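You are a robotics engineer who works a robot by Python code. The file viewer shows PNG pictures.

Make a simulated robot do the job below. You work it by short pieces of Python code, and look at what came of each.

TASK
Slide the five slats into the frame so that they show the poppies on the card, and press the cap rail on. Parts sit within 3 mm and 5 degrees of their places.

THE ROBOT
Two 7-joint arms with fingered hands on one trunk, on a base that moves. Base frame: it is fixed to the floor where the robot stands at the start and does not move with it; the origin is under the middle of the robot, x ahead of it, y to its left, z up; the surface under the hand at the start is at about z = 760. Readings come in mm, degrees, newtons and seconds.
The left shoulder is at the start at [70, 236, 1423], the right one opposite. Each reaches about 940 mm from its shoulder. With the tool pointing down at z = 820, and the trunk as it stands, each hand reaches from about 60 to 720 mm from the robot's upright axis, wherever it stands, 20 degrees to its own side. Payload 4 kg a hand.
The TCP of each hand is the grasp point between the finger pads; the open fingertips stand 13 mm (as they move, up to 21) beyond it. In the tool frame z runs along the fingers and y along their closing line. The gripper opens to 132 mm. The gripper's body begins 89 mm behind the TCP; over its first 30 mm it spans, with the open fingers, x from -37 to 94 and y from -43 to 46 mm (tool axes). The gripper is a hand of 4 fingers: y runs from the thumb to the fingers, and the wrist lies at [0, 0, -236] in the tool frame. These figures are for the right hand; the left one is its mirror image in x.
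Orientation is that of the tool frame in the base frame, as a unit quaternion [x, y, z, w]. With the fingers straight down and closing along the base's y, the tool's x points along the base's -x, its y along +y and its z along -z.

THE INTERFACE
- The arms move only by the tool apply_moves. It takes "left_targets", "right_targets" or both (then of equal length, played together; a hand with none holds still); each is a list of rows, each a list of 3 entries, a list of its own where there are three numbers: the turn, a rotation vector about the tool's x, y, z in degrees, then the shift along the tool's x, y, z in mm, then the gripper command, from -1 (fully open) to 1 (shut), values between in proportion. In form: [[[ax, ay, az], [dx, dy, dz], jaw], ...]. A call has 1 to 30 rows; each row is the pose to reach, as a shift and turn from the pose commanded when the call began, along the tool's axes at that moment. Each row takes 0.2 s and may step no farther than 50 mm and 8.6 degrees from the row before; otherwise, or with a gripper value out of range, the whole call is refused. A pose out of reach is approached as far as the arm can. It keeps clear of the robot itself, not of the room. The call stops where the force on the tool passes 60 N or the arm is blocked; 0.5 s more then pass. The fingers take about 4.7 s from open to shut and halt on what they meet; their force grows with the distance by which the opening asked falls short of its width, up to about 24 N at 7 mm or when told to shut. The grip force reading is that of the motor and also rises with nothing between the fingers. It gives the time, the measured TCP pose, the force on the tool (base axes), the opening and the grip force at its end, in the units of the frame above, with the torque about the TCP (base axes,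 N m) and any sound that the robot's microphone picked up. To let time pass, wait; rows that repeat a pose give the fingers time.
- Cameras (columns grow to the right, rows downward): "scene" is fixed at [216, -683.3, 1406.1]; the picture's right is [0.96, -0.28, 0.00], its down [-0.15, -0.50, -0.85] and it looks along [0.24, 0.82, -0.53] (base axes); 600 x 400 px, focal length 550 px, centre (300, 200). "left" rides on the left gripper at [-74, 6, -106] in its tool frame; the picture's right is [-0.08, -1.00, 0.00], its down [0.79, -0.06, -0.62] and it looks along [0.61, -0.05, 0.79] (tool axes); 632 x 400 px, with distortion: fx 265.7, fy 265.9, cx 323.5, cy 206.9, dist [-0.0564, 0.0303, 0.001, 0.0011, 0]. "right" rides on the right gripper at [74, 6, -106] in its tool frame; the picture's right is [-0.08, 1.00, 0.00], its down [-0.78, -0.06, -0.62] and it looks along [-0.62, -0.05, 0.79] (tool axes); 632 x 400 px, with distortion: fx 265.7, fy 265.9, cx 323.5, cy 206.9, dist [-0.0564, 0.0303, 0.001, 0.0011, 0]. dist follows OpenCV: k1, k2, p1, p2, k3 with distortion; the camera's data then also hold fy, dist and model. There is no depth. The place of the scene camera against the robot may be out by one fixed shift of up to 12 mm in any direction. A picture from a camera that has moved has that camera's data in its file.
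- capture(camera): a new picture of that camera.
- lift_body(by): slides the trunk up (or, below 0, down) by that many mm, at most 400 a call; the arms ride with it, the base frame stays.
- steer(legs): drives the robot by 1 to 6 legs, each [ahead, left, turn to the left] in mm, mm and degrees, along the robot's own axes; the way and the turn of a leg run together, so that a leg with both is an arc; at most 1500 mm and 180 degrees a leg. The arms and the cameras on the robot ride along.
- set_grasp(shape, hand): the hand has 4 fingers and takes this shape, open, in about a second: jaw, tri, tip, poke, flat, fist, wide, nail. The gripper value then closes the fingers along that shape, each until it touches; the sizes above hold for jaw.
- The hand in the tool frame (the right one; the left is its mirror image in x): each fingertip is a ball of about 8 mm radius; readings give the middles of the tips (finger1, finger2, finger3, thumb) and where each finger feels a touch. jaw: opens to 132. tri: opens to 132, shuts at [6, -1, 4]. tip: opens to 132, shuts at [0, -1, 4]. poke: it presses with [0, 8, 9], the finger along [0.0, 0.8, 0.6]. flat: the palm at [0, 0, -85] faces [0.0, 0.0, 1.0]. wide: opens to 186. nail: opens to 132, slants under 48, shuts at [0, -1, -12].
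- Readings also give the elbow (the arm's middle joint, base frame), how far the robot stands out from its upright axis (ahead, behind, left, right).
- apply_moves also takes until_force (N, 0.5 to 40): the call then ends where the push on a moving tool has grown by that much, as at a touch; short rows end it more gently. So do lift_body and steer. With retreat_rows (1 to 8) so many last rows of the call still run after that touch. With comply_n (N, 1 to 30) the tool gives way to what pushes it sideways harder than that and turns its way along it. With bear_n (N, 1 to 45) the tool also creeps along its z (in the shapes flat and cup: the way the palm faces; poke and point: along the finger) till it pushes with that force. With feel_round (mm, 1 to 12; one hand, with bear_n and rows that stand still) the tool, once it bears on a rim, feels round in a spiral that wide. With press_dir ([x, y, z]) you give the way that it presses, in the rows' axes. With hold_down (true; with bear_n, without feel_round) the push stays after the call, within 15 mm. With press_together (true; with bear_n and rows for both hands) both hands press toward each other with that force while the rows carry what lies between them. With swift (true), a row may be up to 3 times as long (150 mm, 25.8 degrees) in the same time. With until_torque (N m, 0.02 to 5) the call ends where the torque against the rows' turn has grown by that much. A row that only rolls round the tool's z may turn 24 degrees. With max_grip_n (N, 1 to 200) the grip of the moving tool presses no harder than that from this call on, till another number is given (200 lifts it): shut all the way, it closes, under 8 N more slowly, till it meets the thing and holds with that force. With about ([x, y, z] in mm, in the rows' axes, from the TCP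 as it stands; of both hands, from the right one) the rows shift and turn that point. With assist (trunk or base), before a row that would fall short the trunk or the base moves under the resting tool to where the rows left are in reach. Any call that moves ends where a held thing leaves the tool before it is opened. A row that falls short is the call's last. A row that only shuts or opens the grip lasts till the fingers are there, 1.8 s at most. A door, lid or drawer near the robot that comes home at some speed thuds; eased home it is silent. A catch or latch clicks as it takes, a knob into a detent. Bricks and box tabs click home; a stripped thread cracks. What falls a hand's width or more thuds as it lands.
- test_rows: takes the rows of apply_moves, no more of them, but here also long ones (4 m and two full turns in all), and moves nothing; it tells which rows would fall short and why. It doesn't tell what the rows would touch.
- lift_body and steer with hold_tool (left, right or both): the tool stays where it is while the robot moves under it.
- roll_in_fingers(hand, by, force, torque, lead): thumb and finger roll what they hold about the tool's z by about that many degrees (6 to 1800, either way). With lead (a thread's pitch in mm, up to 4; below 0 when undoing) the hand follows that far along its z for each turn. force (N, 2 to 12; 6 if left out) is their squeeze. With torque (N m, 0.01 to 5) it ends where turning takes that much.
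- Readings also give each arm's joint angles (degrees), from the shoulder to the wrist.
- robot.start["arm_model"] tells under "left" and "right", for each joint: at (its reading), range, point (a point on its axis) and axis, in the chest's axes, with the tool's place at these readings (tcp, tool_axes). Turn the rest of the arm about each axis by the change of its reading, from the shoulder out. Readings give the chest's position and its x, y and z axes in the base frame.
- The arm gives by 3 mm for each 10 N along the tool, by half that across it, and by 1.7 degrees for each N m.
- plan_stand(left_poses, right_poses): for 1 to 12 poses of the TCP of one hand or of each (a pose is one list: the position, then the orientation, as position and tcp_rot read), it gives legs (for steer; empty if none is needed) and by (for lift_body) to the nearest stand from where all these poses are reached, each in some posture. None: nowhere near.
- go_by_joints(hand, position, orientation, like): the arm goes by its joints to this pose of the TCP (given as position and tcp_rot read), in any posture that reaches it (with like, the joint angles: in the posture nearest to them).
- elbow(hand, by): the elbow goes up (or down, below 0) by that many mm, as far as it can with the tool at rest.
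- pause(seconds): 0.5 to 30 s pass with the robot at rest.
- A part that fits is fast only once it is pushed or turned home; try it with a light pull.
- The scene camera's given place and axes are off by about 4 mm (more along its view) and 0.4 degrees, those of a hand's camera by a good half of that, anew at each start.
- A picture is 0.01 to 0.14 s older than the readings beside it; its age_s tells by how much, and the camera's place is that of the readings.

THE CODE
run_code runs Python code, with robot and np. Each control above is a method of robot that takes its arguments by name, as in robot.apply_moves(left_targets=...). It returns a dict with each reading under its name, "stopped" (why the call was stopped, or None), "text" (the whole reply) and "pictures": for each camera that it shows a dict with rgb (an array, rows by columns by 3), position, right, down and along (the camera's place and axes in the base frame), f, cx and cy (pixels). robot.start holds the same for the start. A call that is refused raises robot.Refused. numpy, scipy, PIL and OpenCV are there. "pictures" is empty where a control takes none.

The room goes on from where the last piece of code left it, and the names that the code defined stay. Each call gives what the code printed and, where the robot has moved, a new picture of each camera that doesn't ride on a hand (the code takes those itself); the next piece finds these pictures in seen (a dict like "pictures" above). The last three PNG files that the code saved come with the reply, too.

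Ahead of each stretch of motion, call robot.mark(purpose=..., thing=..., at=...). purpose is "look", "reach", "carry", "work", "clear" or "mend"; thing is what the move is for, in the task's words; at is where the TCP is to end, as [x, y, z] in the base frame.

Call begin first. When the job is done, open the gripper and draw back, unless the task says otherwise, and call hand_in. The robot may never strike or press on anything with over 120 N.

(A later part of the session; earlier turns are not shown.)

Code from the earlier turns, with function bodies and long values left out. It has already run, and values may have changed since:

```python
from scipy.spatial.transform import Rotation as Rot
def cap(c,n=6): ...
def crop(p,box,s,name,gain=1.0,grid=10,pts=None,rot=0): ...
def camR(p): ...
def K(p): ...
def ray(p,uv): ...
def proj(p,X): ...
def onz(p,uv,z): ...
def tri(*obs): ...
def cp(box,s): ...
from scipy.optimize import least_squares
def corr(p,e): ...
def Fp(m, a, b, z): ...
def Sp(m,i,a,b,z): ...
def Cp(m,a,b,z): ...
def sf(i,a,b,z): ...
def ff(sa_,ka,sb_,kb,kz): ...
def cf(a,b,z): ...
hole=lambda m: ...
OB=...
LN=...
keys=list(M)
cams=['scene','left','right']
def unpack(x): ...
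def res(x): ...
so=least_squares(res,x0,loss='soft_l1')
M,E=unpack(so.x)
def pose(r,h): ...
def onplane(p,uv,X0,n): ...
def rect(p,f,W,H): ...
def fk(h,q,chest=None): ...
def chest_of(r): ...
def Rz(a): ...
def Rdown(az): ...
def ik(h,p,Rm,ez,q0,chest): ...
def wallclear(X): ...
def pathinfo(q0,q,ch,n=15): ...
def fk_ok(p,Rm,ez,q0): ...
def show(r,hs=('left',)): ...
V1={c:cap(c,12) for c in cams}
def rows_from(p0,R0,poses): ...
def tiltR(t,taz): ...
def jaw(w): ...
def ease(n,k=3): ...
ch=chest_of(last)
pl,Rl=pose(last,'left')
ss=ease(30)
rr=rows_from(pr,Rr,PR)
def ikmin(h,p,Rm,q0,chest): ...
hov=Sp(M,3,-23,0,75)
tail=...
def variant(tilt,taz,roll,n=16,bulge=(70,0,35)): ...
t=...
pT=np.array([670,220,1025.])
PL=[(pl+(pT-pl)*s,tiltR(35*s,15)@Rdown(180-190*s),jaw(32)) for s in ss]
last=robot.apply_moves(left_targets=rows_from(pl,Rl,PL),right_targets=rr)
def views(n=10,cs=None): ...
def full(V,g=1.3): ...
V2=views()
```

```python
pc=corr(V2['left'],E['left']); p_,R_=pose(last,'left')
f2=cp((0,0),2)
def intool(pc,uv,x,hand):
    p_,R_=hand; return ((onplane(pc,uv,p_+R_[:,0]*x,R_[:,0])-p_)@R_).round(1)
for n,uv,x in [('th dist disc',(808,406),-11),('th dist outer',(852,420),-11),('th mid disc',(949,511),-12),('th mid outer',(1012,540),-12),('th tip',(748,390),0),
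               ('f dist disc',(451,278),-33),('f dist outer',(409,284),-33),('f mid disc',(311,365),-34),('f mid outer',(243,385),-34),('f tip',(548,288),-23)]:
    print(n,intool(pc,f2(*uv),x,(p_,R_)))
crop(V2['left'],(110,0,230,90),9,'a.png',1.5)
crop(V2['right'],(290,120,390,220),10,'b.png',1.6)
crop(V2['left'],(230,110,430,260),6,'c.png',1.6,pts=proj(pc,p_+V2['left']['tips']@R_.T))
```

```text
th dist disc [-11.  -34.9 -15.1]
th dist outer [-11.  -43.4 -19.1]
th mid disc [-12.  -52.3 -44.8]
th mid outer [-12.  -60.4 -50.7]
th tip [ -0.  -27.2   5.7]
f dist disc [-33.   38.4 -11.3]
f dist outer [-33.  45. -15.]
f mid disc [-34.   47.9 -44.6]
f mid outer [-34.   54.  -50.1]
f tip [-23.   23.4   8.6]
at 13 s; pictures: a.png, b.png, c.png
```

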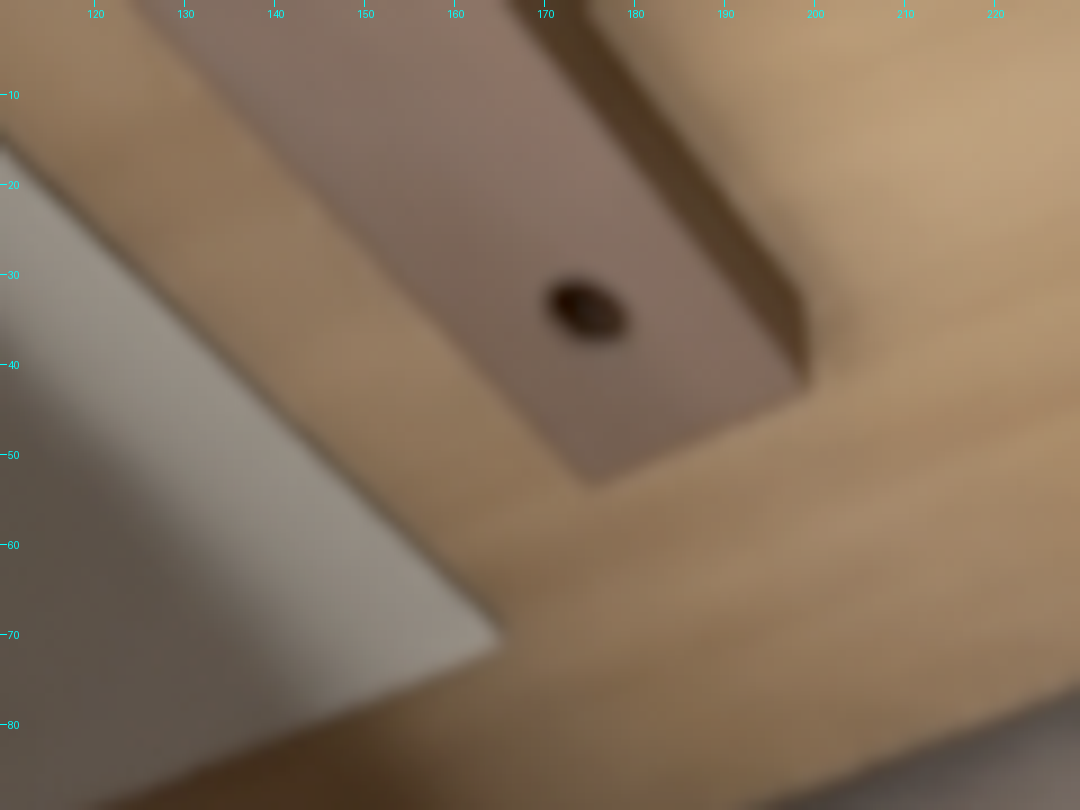

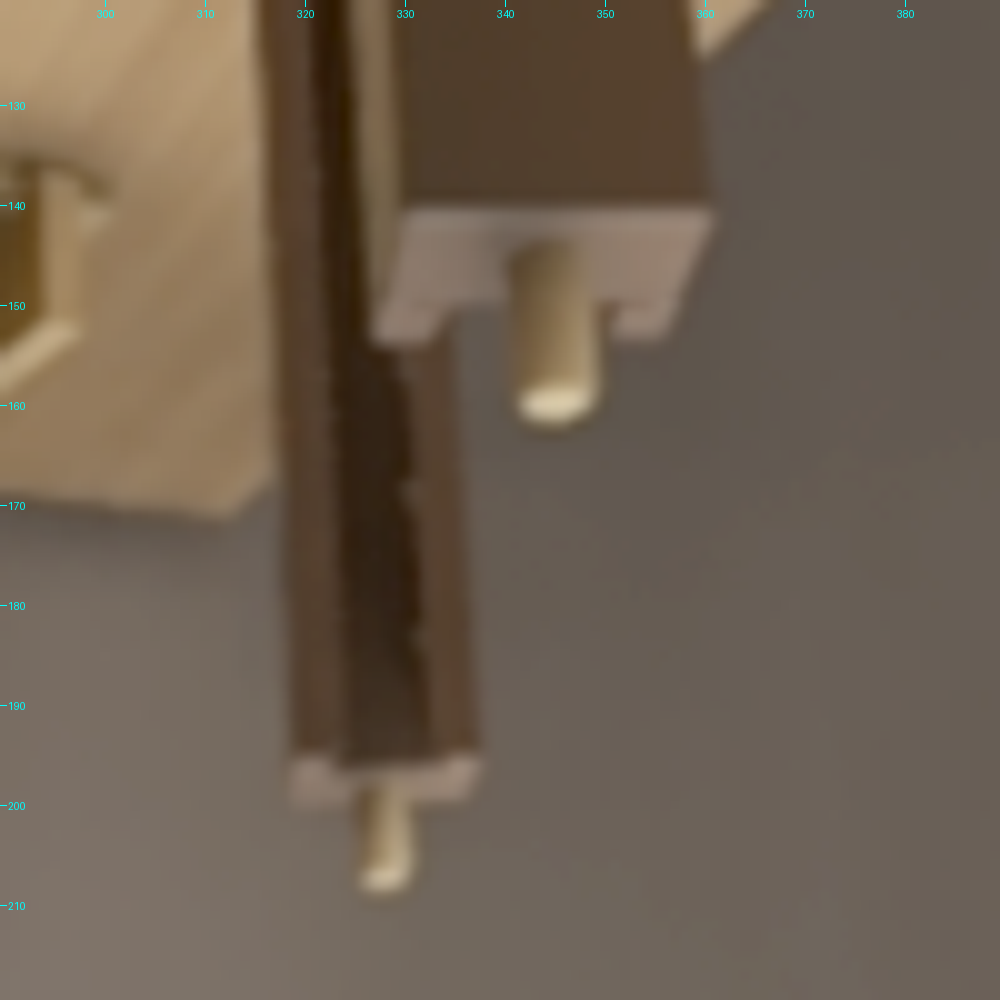

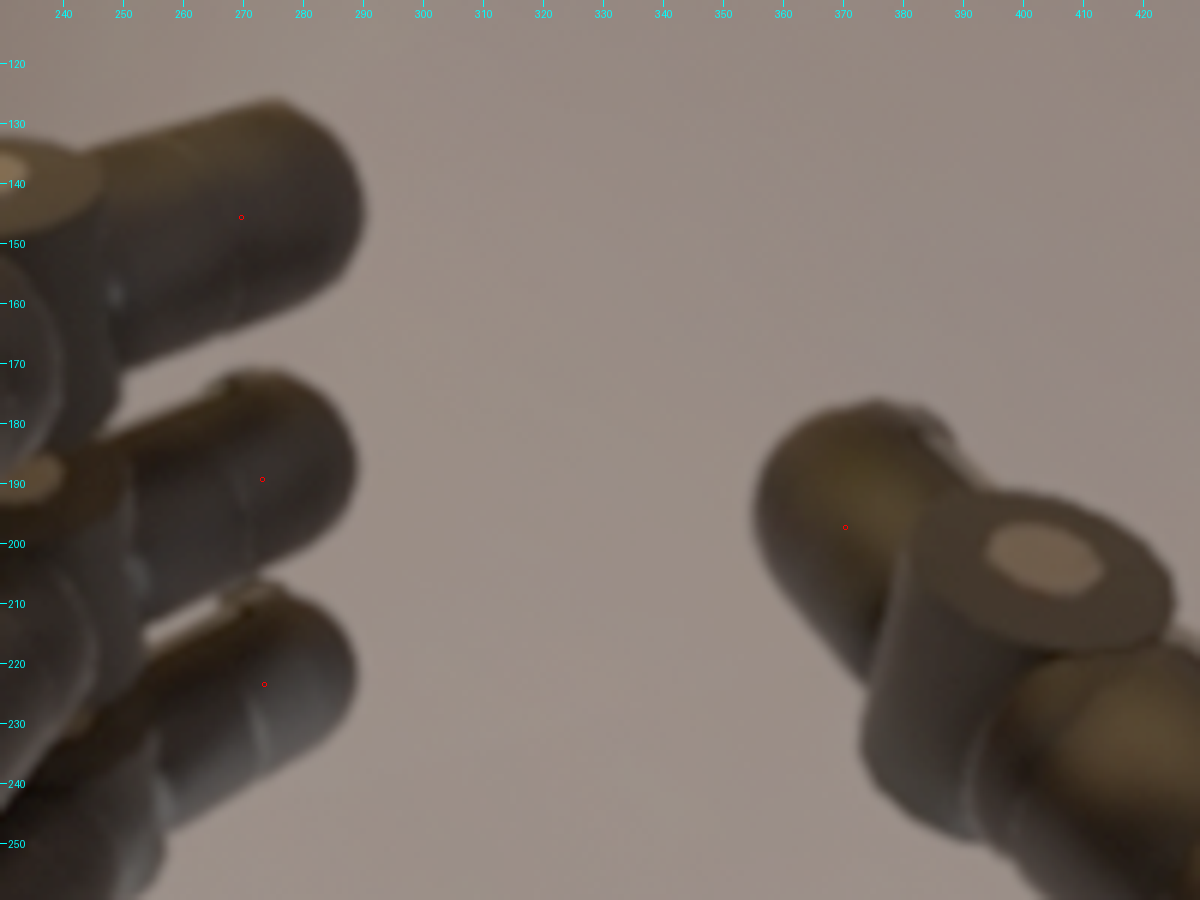

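```python
robot.mark(purpose='reach',thing='bottom slat (grass)',at=last['left_position'])
last=robot.elbow(hand='left',by=280); show(last)
V3=views(); full(V3)
```

```text
t 16.2 stopped None
left [ 668.8  219.  1025.8] az 345.68 z [0.5529, 0.1545, -0.8188] F [-0.4, -0.7, -0.4] M [0.02, 0.02, 0.0] w 31.8 g 0.0
   q [70.4, 71.9, -89.4, 95.5, -41.7, -27.4, 3.1] elbow [243.9, 287.4, 1376.7] tips [[-23.2, 24.6, 5.6], [0.1, 23.8, 5.0], [23.2, 24.5, 5.2], [0.5, -25.4, 3.7]]
    {'left hand out of reach, approached as far as the arm can': 'row 1'}
at 16 s; pictures: scene, a.png, b.png
```

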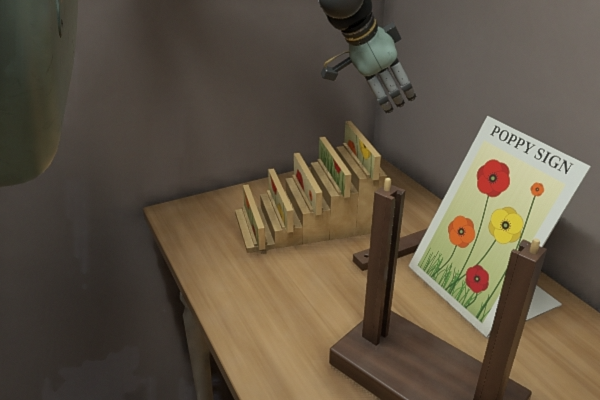

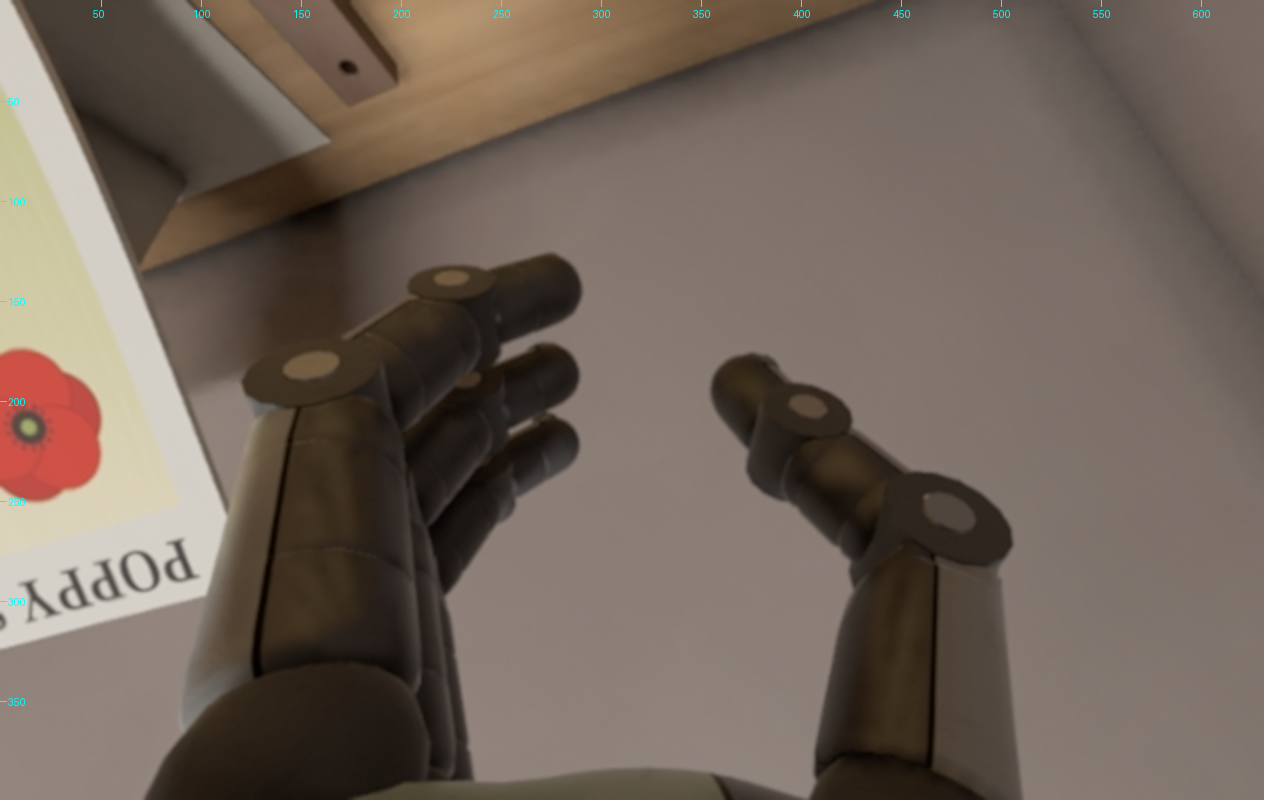

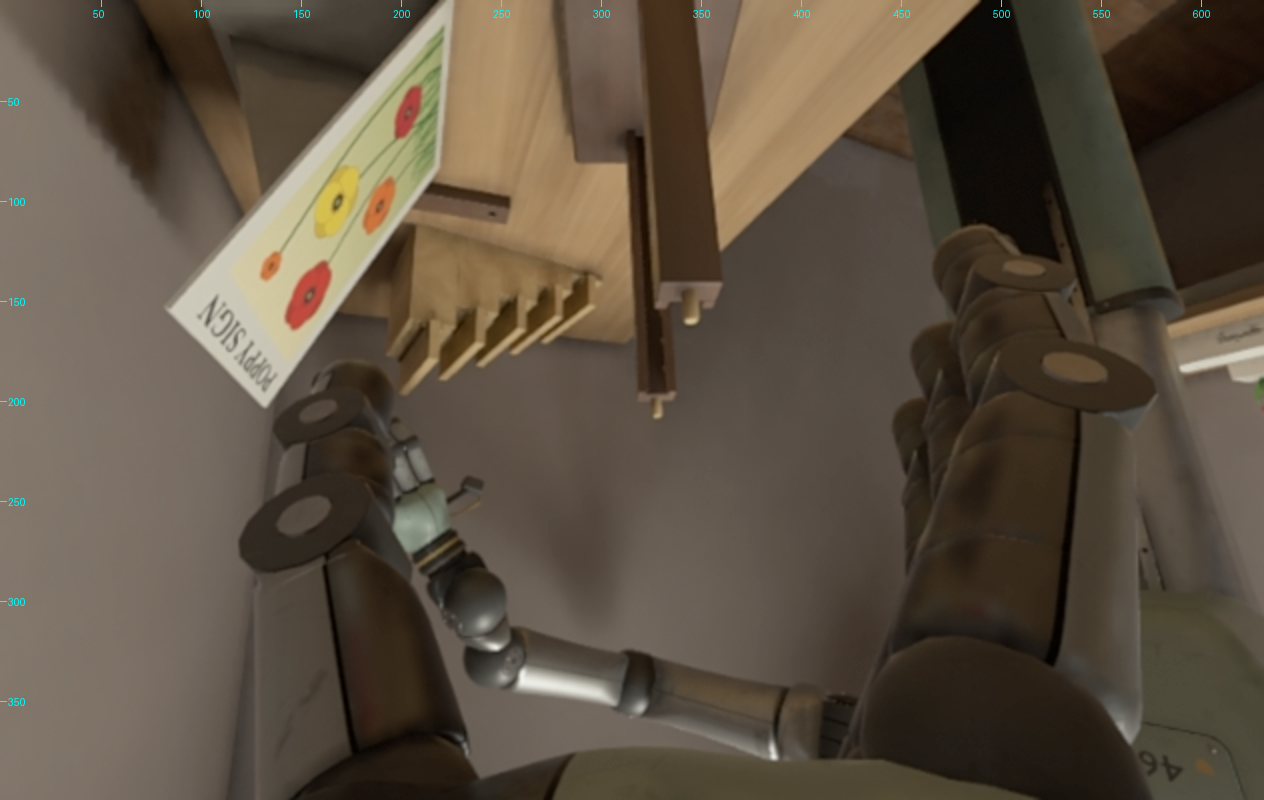

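```python
from scipy.spatial.transform import Slerp
def rounded(pts,rad):
    pts=[np.array(p,float) for p in pts]; out=[pts[0]]
    rad=[rad]*(len(pts)-2) if np.isscalar(rad) else rad
    for i in range(1,len(pts)-1):
        a,b,c=pts[i-1],pts[i],pts[i+1]; la_,lc=np.linalg.norm(a-b),np.linalg.norm(c-b)
        r1=min(rad[i-1],la_*(1 if i==1 else .5)); r2=min(rad[i-1],lc*(1 if i==len(pts)-2 else .5))
        A=b+(a-b)/la_*r1;C=b+(c-b)/lc*r2
        out+=[(1-t)**2*A+2*t*(1-t)*b+t*t*C for t in np.linspace(0,1,15)]
    out.append(pts[-1]); return np.array(out)
def plan(pts,R1,j,vmax=36,rad=50,rs=(0,1),v0=8,v1=6,acc=7,h='left',start=None,jfrom=0,j0=None):
    p0,R0=start or pose(last,h); C=rounded([p0]+list(pts),rad)
    d=np.r_[0,np.cumsum(np.linalg.norm(np.diff(C,axis=0),axis=1))]; Lt=d[-1]
    sl=Slerp([0,1],Rot.from_matrix([R0,R1]))
    for n in range(1,31):
        v=np.minimum(vmax,np.minimum(v0+acc*np.arange(n),v1+acc*np.arange(n)[::-1]))
        if v.sum()<Lt: continue
        s=np.cumsum(v)/v.sum(); u=np.clip((s-rs[0])/(rs[1]-rs[0]),0,1)
        if np.diff(np.r_[0,u]).max()*np.degrees(Rot.from_matrix(R0.T@R1).magnitude())<8.3: break
    else: raise Exception('too long')
    return [(np.array([np.interp(si*Lt,d,C[:,k]) for k in range(3)]),sl(ui).as_matrix(),j if si>=jfrom else j0) for si,ui in zip(s,u)]
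def run(poses,h='left',**kw):
    global last
    p0,R0=pose(last,h)
    last=robot.apply_moves(**{h+'_targets':rows_from(p0,R0,poses)},**kw); show(last,(h,)); return last
def test(poses,h='left'):
    p0,R0=pose(last,h); t=robot.test_rows(**{h+'_targets':rows_from(p0,R0,poses)})['text'].split('\n')[0]; print(len(poses),t); return t.startswith('every')
def Rrack(t): return tiltR(t,M['sa']-90)@Rdown(M['sa']+180)
def Rframe(t): return tiltR(t,M['fa']-90)@Rdown(M['fa']+180)
OFF=22
hov=Sp(M,3,-OFF,-5,32)
PL=plan([Sp(M,3,-OFF,-5,100),hov],Rrack(10),jaw(28),rad=60,rs=(0,.85),vmax=25)
tail=[(Sp(M,3,-23,0,-4),Rrack(10),0),(Sp(M,3,-23,0,80),Rrack(10),0),(np.array([560,0,1125.]),Rdown(285),0),(Fp(M,-23,0,1120),Rdown(300.7),0),(Fp(M,-23,0,837),Rdown(300.7),0)]
if test(PL+tail):
    robot.mark(purpose='reach',thing='bottom slat (grass)',at=hov.tolist())
    run(PL); V4=views(); full(V4); crop(V4['scene'],(270,40,400,200),7,'c.png',1.3)
```

```text
20 every row is in reach
t 19.4 stopped None
left [545.9 200.9 943.2] az 268.03 z [0.1719, -0.0086, -0.9851] F [0.2, 0.0, 0.1] M [-0.02, -0.01, 0.03] w 28.5 g 0.1
   q [72.1, 71.2, -98.1, 92.8, -55.5, -10.0, -72.7] elbow [248.7, 285.5, 1376.5] tips [[-23.3, 21.8, 4.9], [0.3, 22.2, 5.0], [22.8, 22.3, 5.1], [0.5, -24.4, 3.2]]
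    {"left joints allow a turn about the tool's z of": [100.0, -250.0]}
at 19 s; pictures: scene, a.png, b.png, c.png
```

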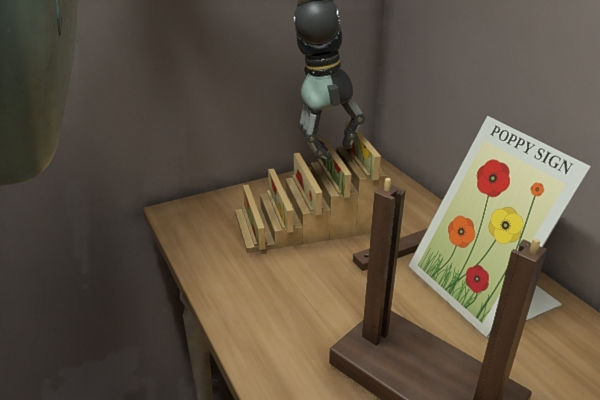

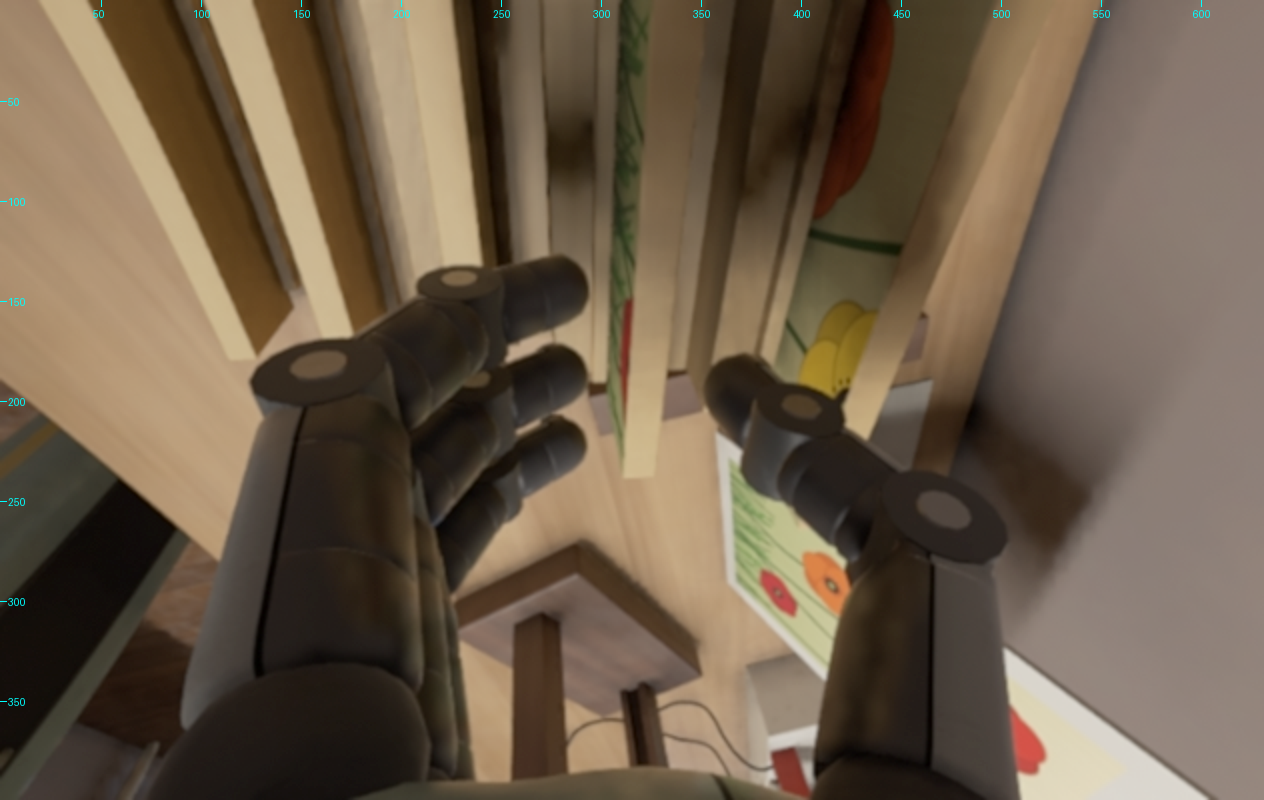

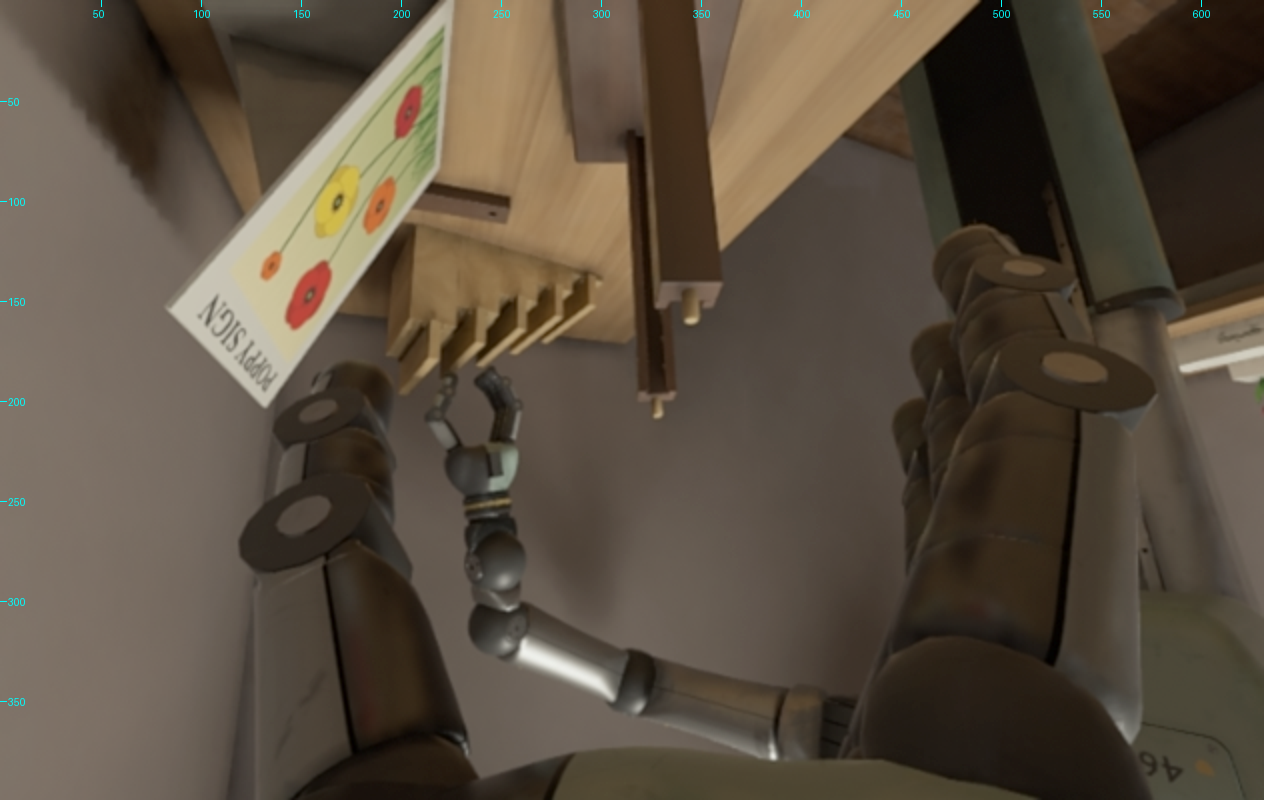

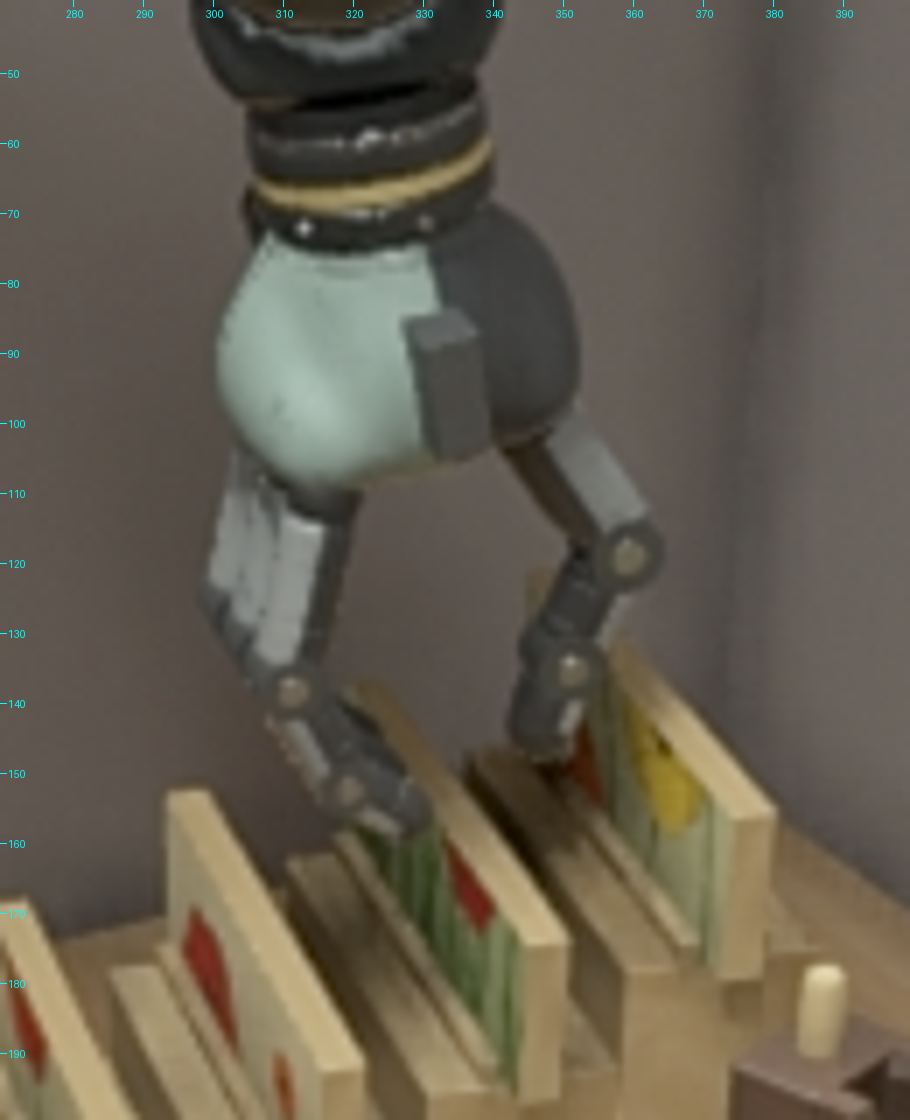

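```python
def modelpts(m):
    X=[Sp(m,i,a*m['sL']/2,b*m['sT']/2,z) for i in range(5) for a in(-1,-.5,0,.5,1) for b in(-1,1) for z in (0,)]
    X+=[Fp(m,s*m[k],b*m['b'],m[z]) for s in(-1,1) for k in('ain','aout') for b in(-1,1) for z in('zt','zb')]
    X+=[Fp(m,s*m['BL'],b*m['BW'],m[z]) for s in(-1,1) for b in(-1,1) for z in('z0','zb')]+[Fp(m,s*m['ap'],0,m['zp']) for s in(-1,1)]
    X+=[Cp(m,a*m['cL']/2,b*m['cW']/2,z*m['cH']) for a in(-1,1) for b in(-1,1) for z in(0,1)]
    return np.array(X)
def C_(p): return corr(p,E[p['cam']])
crop(V4['left'],(0,0,540,250),3,'a.png',1.2,pts=proj(C_(V4['left']),modelpts(M)))
crop(V4['left'],(215,200,385,390),6,'b.png',1.4,pts=proj(C_(V4['left']),modelpts(M)))
crop(V1['right'],(350,10,630,140),5,'c.png',1.4,pts=proj(C_(V1['right']),modelpts(M)))
```

```text
at 19 s; pictures: a.png, b.png, c.png
```

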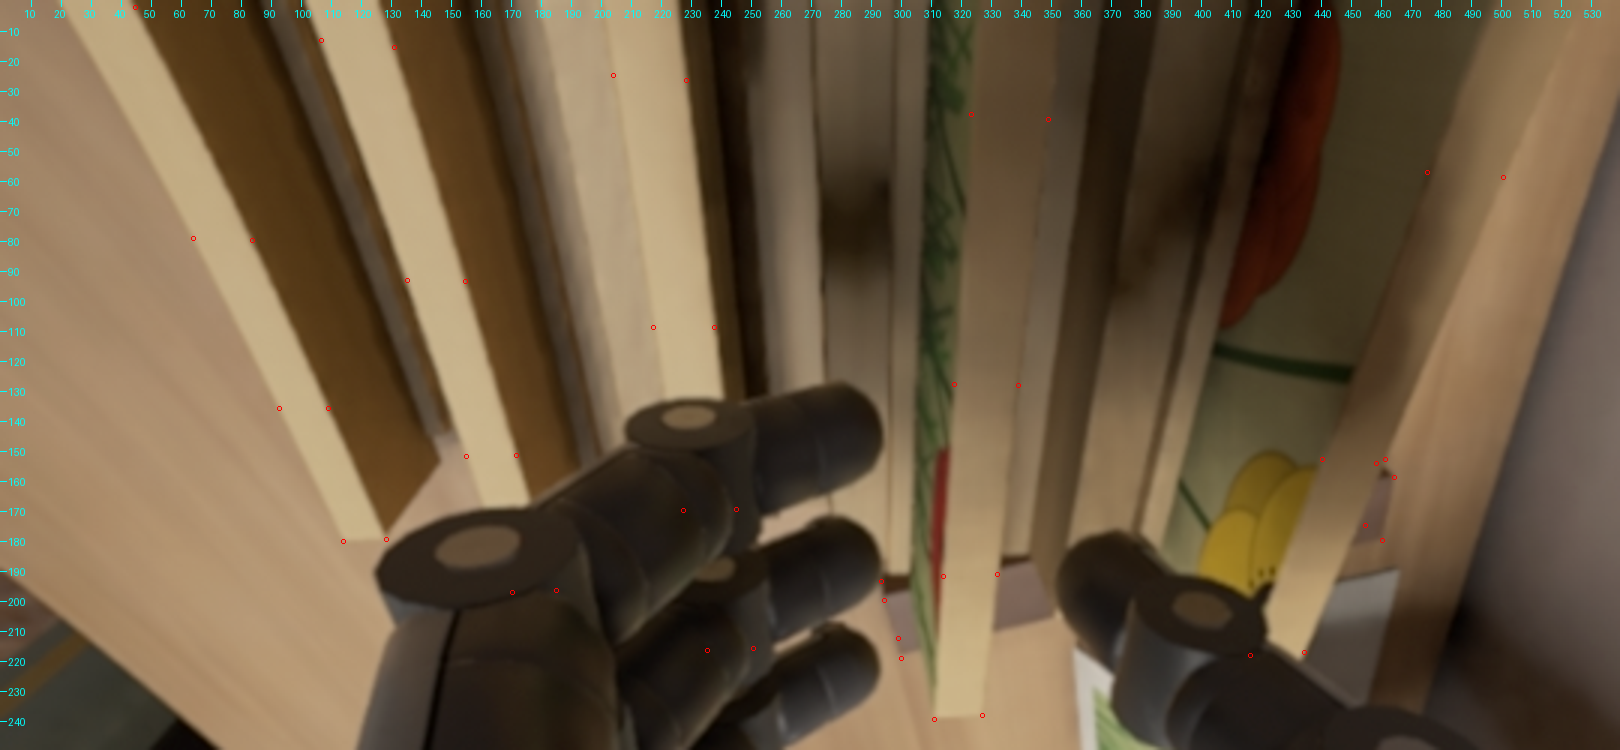

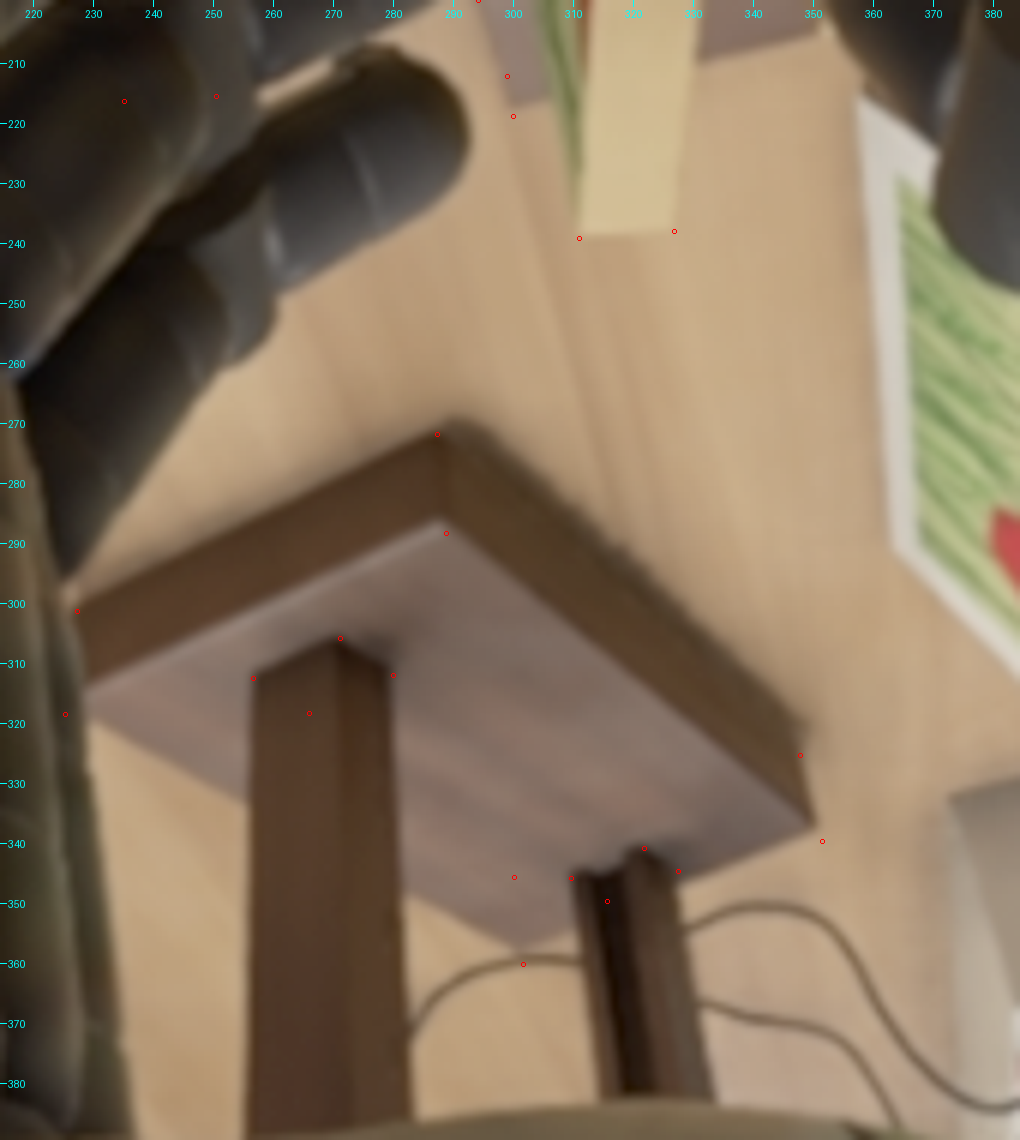

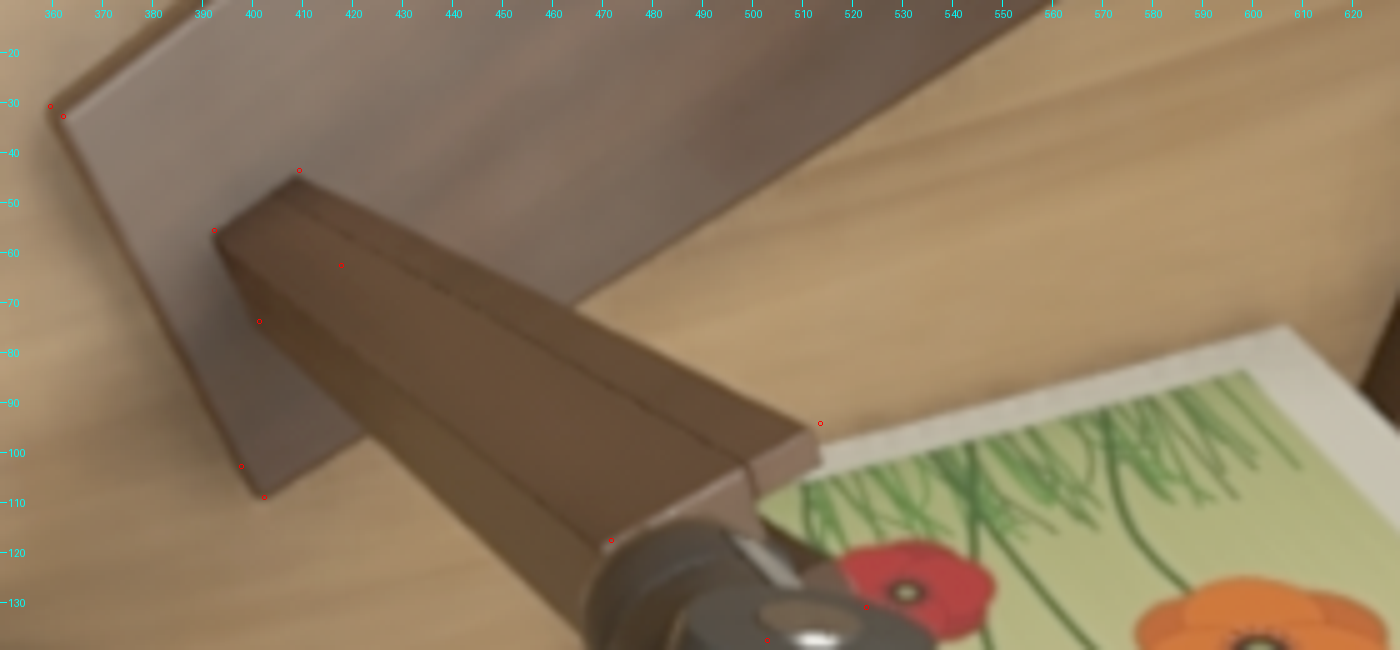

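```python
L4=V4['left'];R1=V1['right'];R2=V2['right'];L2=V2['left']
a4=cp((0,0),3);b4=cp((215,200),6);c1=cp((350,10),5);r2=cp((290,120),10);l2=cp((110,0),9)
OB+=[(L4,a4(343,541),sf(0,-1,-1,0)),(L4,a4(385,538),sf(0,-1,1,0)),(L4,a4(441,461),sf(0,-1,1,1)),(L4,b4(580,236),sf(3,-1,-1,0)),(L4,b4(674,232),sf(3,-1,1,0)),
 (L4,b4(443,522),ff(1,'BL',1,'BW','zb')),(L4,b4(817,828),ff(-1,'BL',1,'BW','zb')),(L4,b4(522,953),ff(-1,'BL',-1,'BW','zb')),
 (L4,b4(251,674),ff(1,'aout',-1,'b','zb')),(L4,b4(338,637),ff(1,'aout',1,'b','zb')),(L4,b4(390,672),ff(1,'ain',1,'b','zb')),(L4,b4(571,873),ff(-1,'ain',-1,'b','zb')),
 (R1,c1(61,119),ff(-1,'BL',-1,'BW','zb')),(R1,c1(263,501),ff(-1,'BL',1,'BW','zb')),(R1,c1(212,234),ff(-1,'aout',-1,'b','zb')),(R1,c1(297,174),ff(-1,'ain',-1,'b','zb')),
 (R1,c1(812,426),ff(-1,'ain',-1,'b','zt')),(R1,c1(602,548),ff(-1,'aout',-1,'b','zt')),(R1,c1(748,462),ff(-1,'ag',-1,'b','zt')),
 (R2,r2(404,208),ff(-1,'aout',1,'b','zt')),(R2,r2(714,208),ff(-1,'aout',-1,'b','zt')),(R2,r2(370,345),ff(-1,'ain',1,'b','zt')),(R2,r2(667,340),ff(-1,'ain',-1,'b','zt')),
 (R2,r2(556,403),ff(-1,'ap',0,'b','zp')),(R2,r2(385,880),ff(1,'ap',0,'b','zp')),
 (R2,r2(291,757),ff(1,'ain',1,'b','zt')),(R2,r2(484,757),ff(1,'ain',-1,'b','zt')),(R2,r2(287,806),ff(1,'aout',1,'b','zt')),(R2,r2(467,801),ff(1,'aout',-1,'b','zt')),
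 (L2,l2(587,311),lambda m:Cp(m,m['ap'],0,m['cH'])),(L2,l2(593,491),cf(1,-1,1)),(L2,l2(812,388),cf(1,1,1)),(L2,l2(803,295),cf(1,1,0))]
for i,b,uv in [(3,-1,(971,114)),(3,1,(1045,119)),(3,-1,(953,384)),(3,1,(1017,385)),(4,-1,(1427,172)),(4,-1,(1320,459)),(4,1,(1320,610)),(2,1,(686,80)),(2,1,(714,327)),(1,-1,(322,40)),(1,1,(392,47)),(1,1,(516,455)),(0,-1,(193,238)),(0,1,(251,240))]:
    LN.append((L4,a4(*uv),sf(i,-1,b,0),sf(i,1,b,0)))
def refit():
    global M,E,so
    so=least_squares(res,np.r_[[M[k] for k in keys],E['scene'],E['left'],E['right']],loss='soft_l1'); M,E=unpack(so.x)
    sd=np.sqrt(np.diag(np.linalg.inv(so.jac.T@so.jac)))
    print(', '.join('%s %.2f(%.2f)'%(k,M[k],s_) for k,s_ in zip(keys,sd))); print(E,np.std(so.fun),np.abs(so.fun).max())
refit()
hp,hR=V4['left']['hand']; s4=cp((270,40),7); Sc=C_(V4['scene']); pc=C_(L4)
for n,us,ul in [('th mid',(628,555),(944,510)),('th dist',(573,669),(799,405))]:
    for x in (10,12,14): print(n,x,intool(Sc,s4(*us),x,(hp,hR)),intool(pc,f2(*ul),-x,(hp,hR)))
print('th mid outer',intool(Sc,s4(664,550),12,(hp,hR)),'dist outer',intool(Sc,s4(606,665),11,(hp,hR)))
for n,us in [('box TL',(422,352)),('box TR',(476,338)),('box BL',(437,466)),('box BR',(488,450))]:
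    print(n,[intool(Sc,s4(*us),x,(hp,hR)) for x in (50,55)])
```

```text
fx 537.58(0.32), fy -219.30(0.23), fa 120.76(0.06), zt 1045.91(0.83), zb 794.60(1.00), z0 762.33(1.14), ain 76.40(0.15), ag 83.92(0.20), aout 102.66(0.16), b 14.66(0.10), w 7.43(0.53), ap 94.05(0.22), zp 1061.43(0.87), BL 123.32(0.29), BW 62.74(0.30), sx 386.67(0.38), sy 226.32(0.37), sa 88.60(0.08), sz 820.67(1.00), pitch 54.94(0.11), step 30.00(0.11), sL 164.71(0.35), sT 11.52(0.14), sH 48.57(0.36), cx 655.14(0.44), cy 84.62(0.29), ca 12.36(0.20), cL 224.80(0.81), cW 33.07(0.51), cH 14.56(0.76)
{'scene': array([-0.22,  5.66,  9.91,  0.11, -0.05, -0.29]), 'left': array([-0.03, -0.59,  0.05,  0.26,  0.18, -0.09]), 'right': array([ 0.25, -0.19,  0.25, -0.15,  0.02, -0.12])} 0.7156997864741282 3.007248014729612
th mid 10 [ 10.  -48.3 -43.8] [-10.  -48.9 -42.6]
th mid 12 [ 12.  -47.7 -44.8] [-12.  -47.1 -44.5]
th mid 14 [ 14.  -47.1 -45.8] [-14.  -45.4 -46.4]
th dist 10 [ 10.  -29.7 -15.4] [-10.  -29.6 -14.6]
th dist 12 [ 12.  -29.1 -16.5] [-12.  -28.5 -17.4]
th dist 14 [ 14.  -28.6 -17.6] [-14.  -27.3 -20.2]
th mid outer [ 12.  -57.6 -43.5] dist outer [ 11.  -38.5 -14.5]
box TL [array([  50. ,    8.6, -130.9]), array([  55. ,    9.8, -133.1])]
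box TR [array([  50. ,   -5. , -130.9]), array([  55. ,   -3.7, -133. ])]
box BL [array([  50. ,    9. , -101.1]), array([  55. ,   10.2, -103.4])]
box BR [array([  50. ,   -4.2, -101.7]), array([  55. ,   -2.9, -104.1])]
at 19 s; pictures: none, as the robot has not moved
```

```python
DG=7
g=Sp(M,3,-OFF,-1.8,-DG)
robot.mark(purpose='reach',thing='bottom slat (grass)',at=g.tolist())
run(plan([Sp(M,3,-OFF,-1.8,14),g],Rrack(10),jaw(28),vmax=10,rad=8,rs=(0,.5)),until_force=4)
if not last['stopped']:
    last=robot.apply_moves(left_targets=[[[0,0,0],[0,0,0],1]],max_grip_n=12); print(last['text'])
V5=views(); full(V5); crop(V5['scene'],(280,90,400,220),8,'c.png',1.3)
```

```text
t 21.4 stopped None
left [546.5 200.4 903.4] az 268.51 z [0.1675, -0.0092, -0.9858] F [1.2, 0.7, 0.4] M [0.01, -0.01, -0.03] w 28.5 g 0.0
   q [67.8, 68.0, -99.1, 88.0, -50.2, -9.9, -73.9] elbow [258.7, 280.0, 1359.2] tips [[-23.3, 21.8, 4.9], [0.3, 22.2, 5.0], [22.8, 22.3, 5.1], [0.5, -24.4, 3.2]]
    {"left joints allow a turn about the tool's z of": [100.0, -250.0]}
time: 23.1
left_position: [546.4, 200.7, 903.4]
left_tcp_rot: [-0.696, 0.714, -0.062, 0.057]
left_wrist_force: [-0.7, 0.4, 0.8]
left_mean force: [-0.07, -0.19, 0.1]
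left_moment: [-0.02, 0.01, 0.03]
left_gripper_width: 8.6
left_finger_force: 11.8
left_shape: jaw
left_fingertips: [[-23.3, 11.5, 5.0], [-0.1, 10.9, 5.3], [22.2, 9.6, 5.0], [0.3, -14.7, 3.7]]
left_touch: [[-23.9, 4.6, 5.0], [0.4, 4.5, 5.6], [23.0, 3.7, 6.1], [0.2, -7.9, 3.3]]
left_joint angles: [67.8, 68.0, -99.2, 88.0, -50.2, -9.9, -73.9]
left_elbow: [258.7, 280.0, 1359.2]
right_position: [669.2, -378.1, 1128.3]
right_tcp_rot: [0.85, -0.413, -0.294, -0.141]
right_wrist_force: [-0.1, 0.7, -0.7]
right_mean force: [-0.11, -0.02, 0.06]
right_moment: [0.02, 0.03, -0.01]
right_gripper_width: 131.8
right_finger_force: 0.1
right_shape: jaw
right_fingertips: [[22.9, 74.5, 4.8], [-0.3, 74.2, 5.2], [-22.5, 74.0, 5.1], [0.2, -75.5, 4.1]]
right_joint angles: [103.5, 12.8, -142.3, 52.9, -33.8, 75.6, -63.4]
right_elbow: [457.8, -559.5, 1479.5]
left joints allow a turn about the tool's z of: [100.0, -250.0]
trunk travel left (down, up): [-903.0, 37.0]
robot x, y, heading: [45.9, -264.0, -0.1]
stands out: [780.0, 288.0, 615.0, 372.0]
chest position: [49.7, -264.7, 1424.3]
chest axes: [[1.0, -0.0014, -0.004], [0.0014, 1.0, -0.0013], [0.004, 0.0013, 1.0]]
at 23 s; pictures: scene, a.png, b.png, c.png
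```

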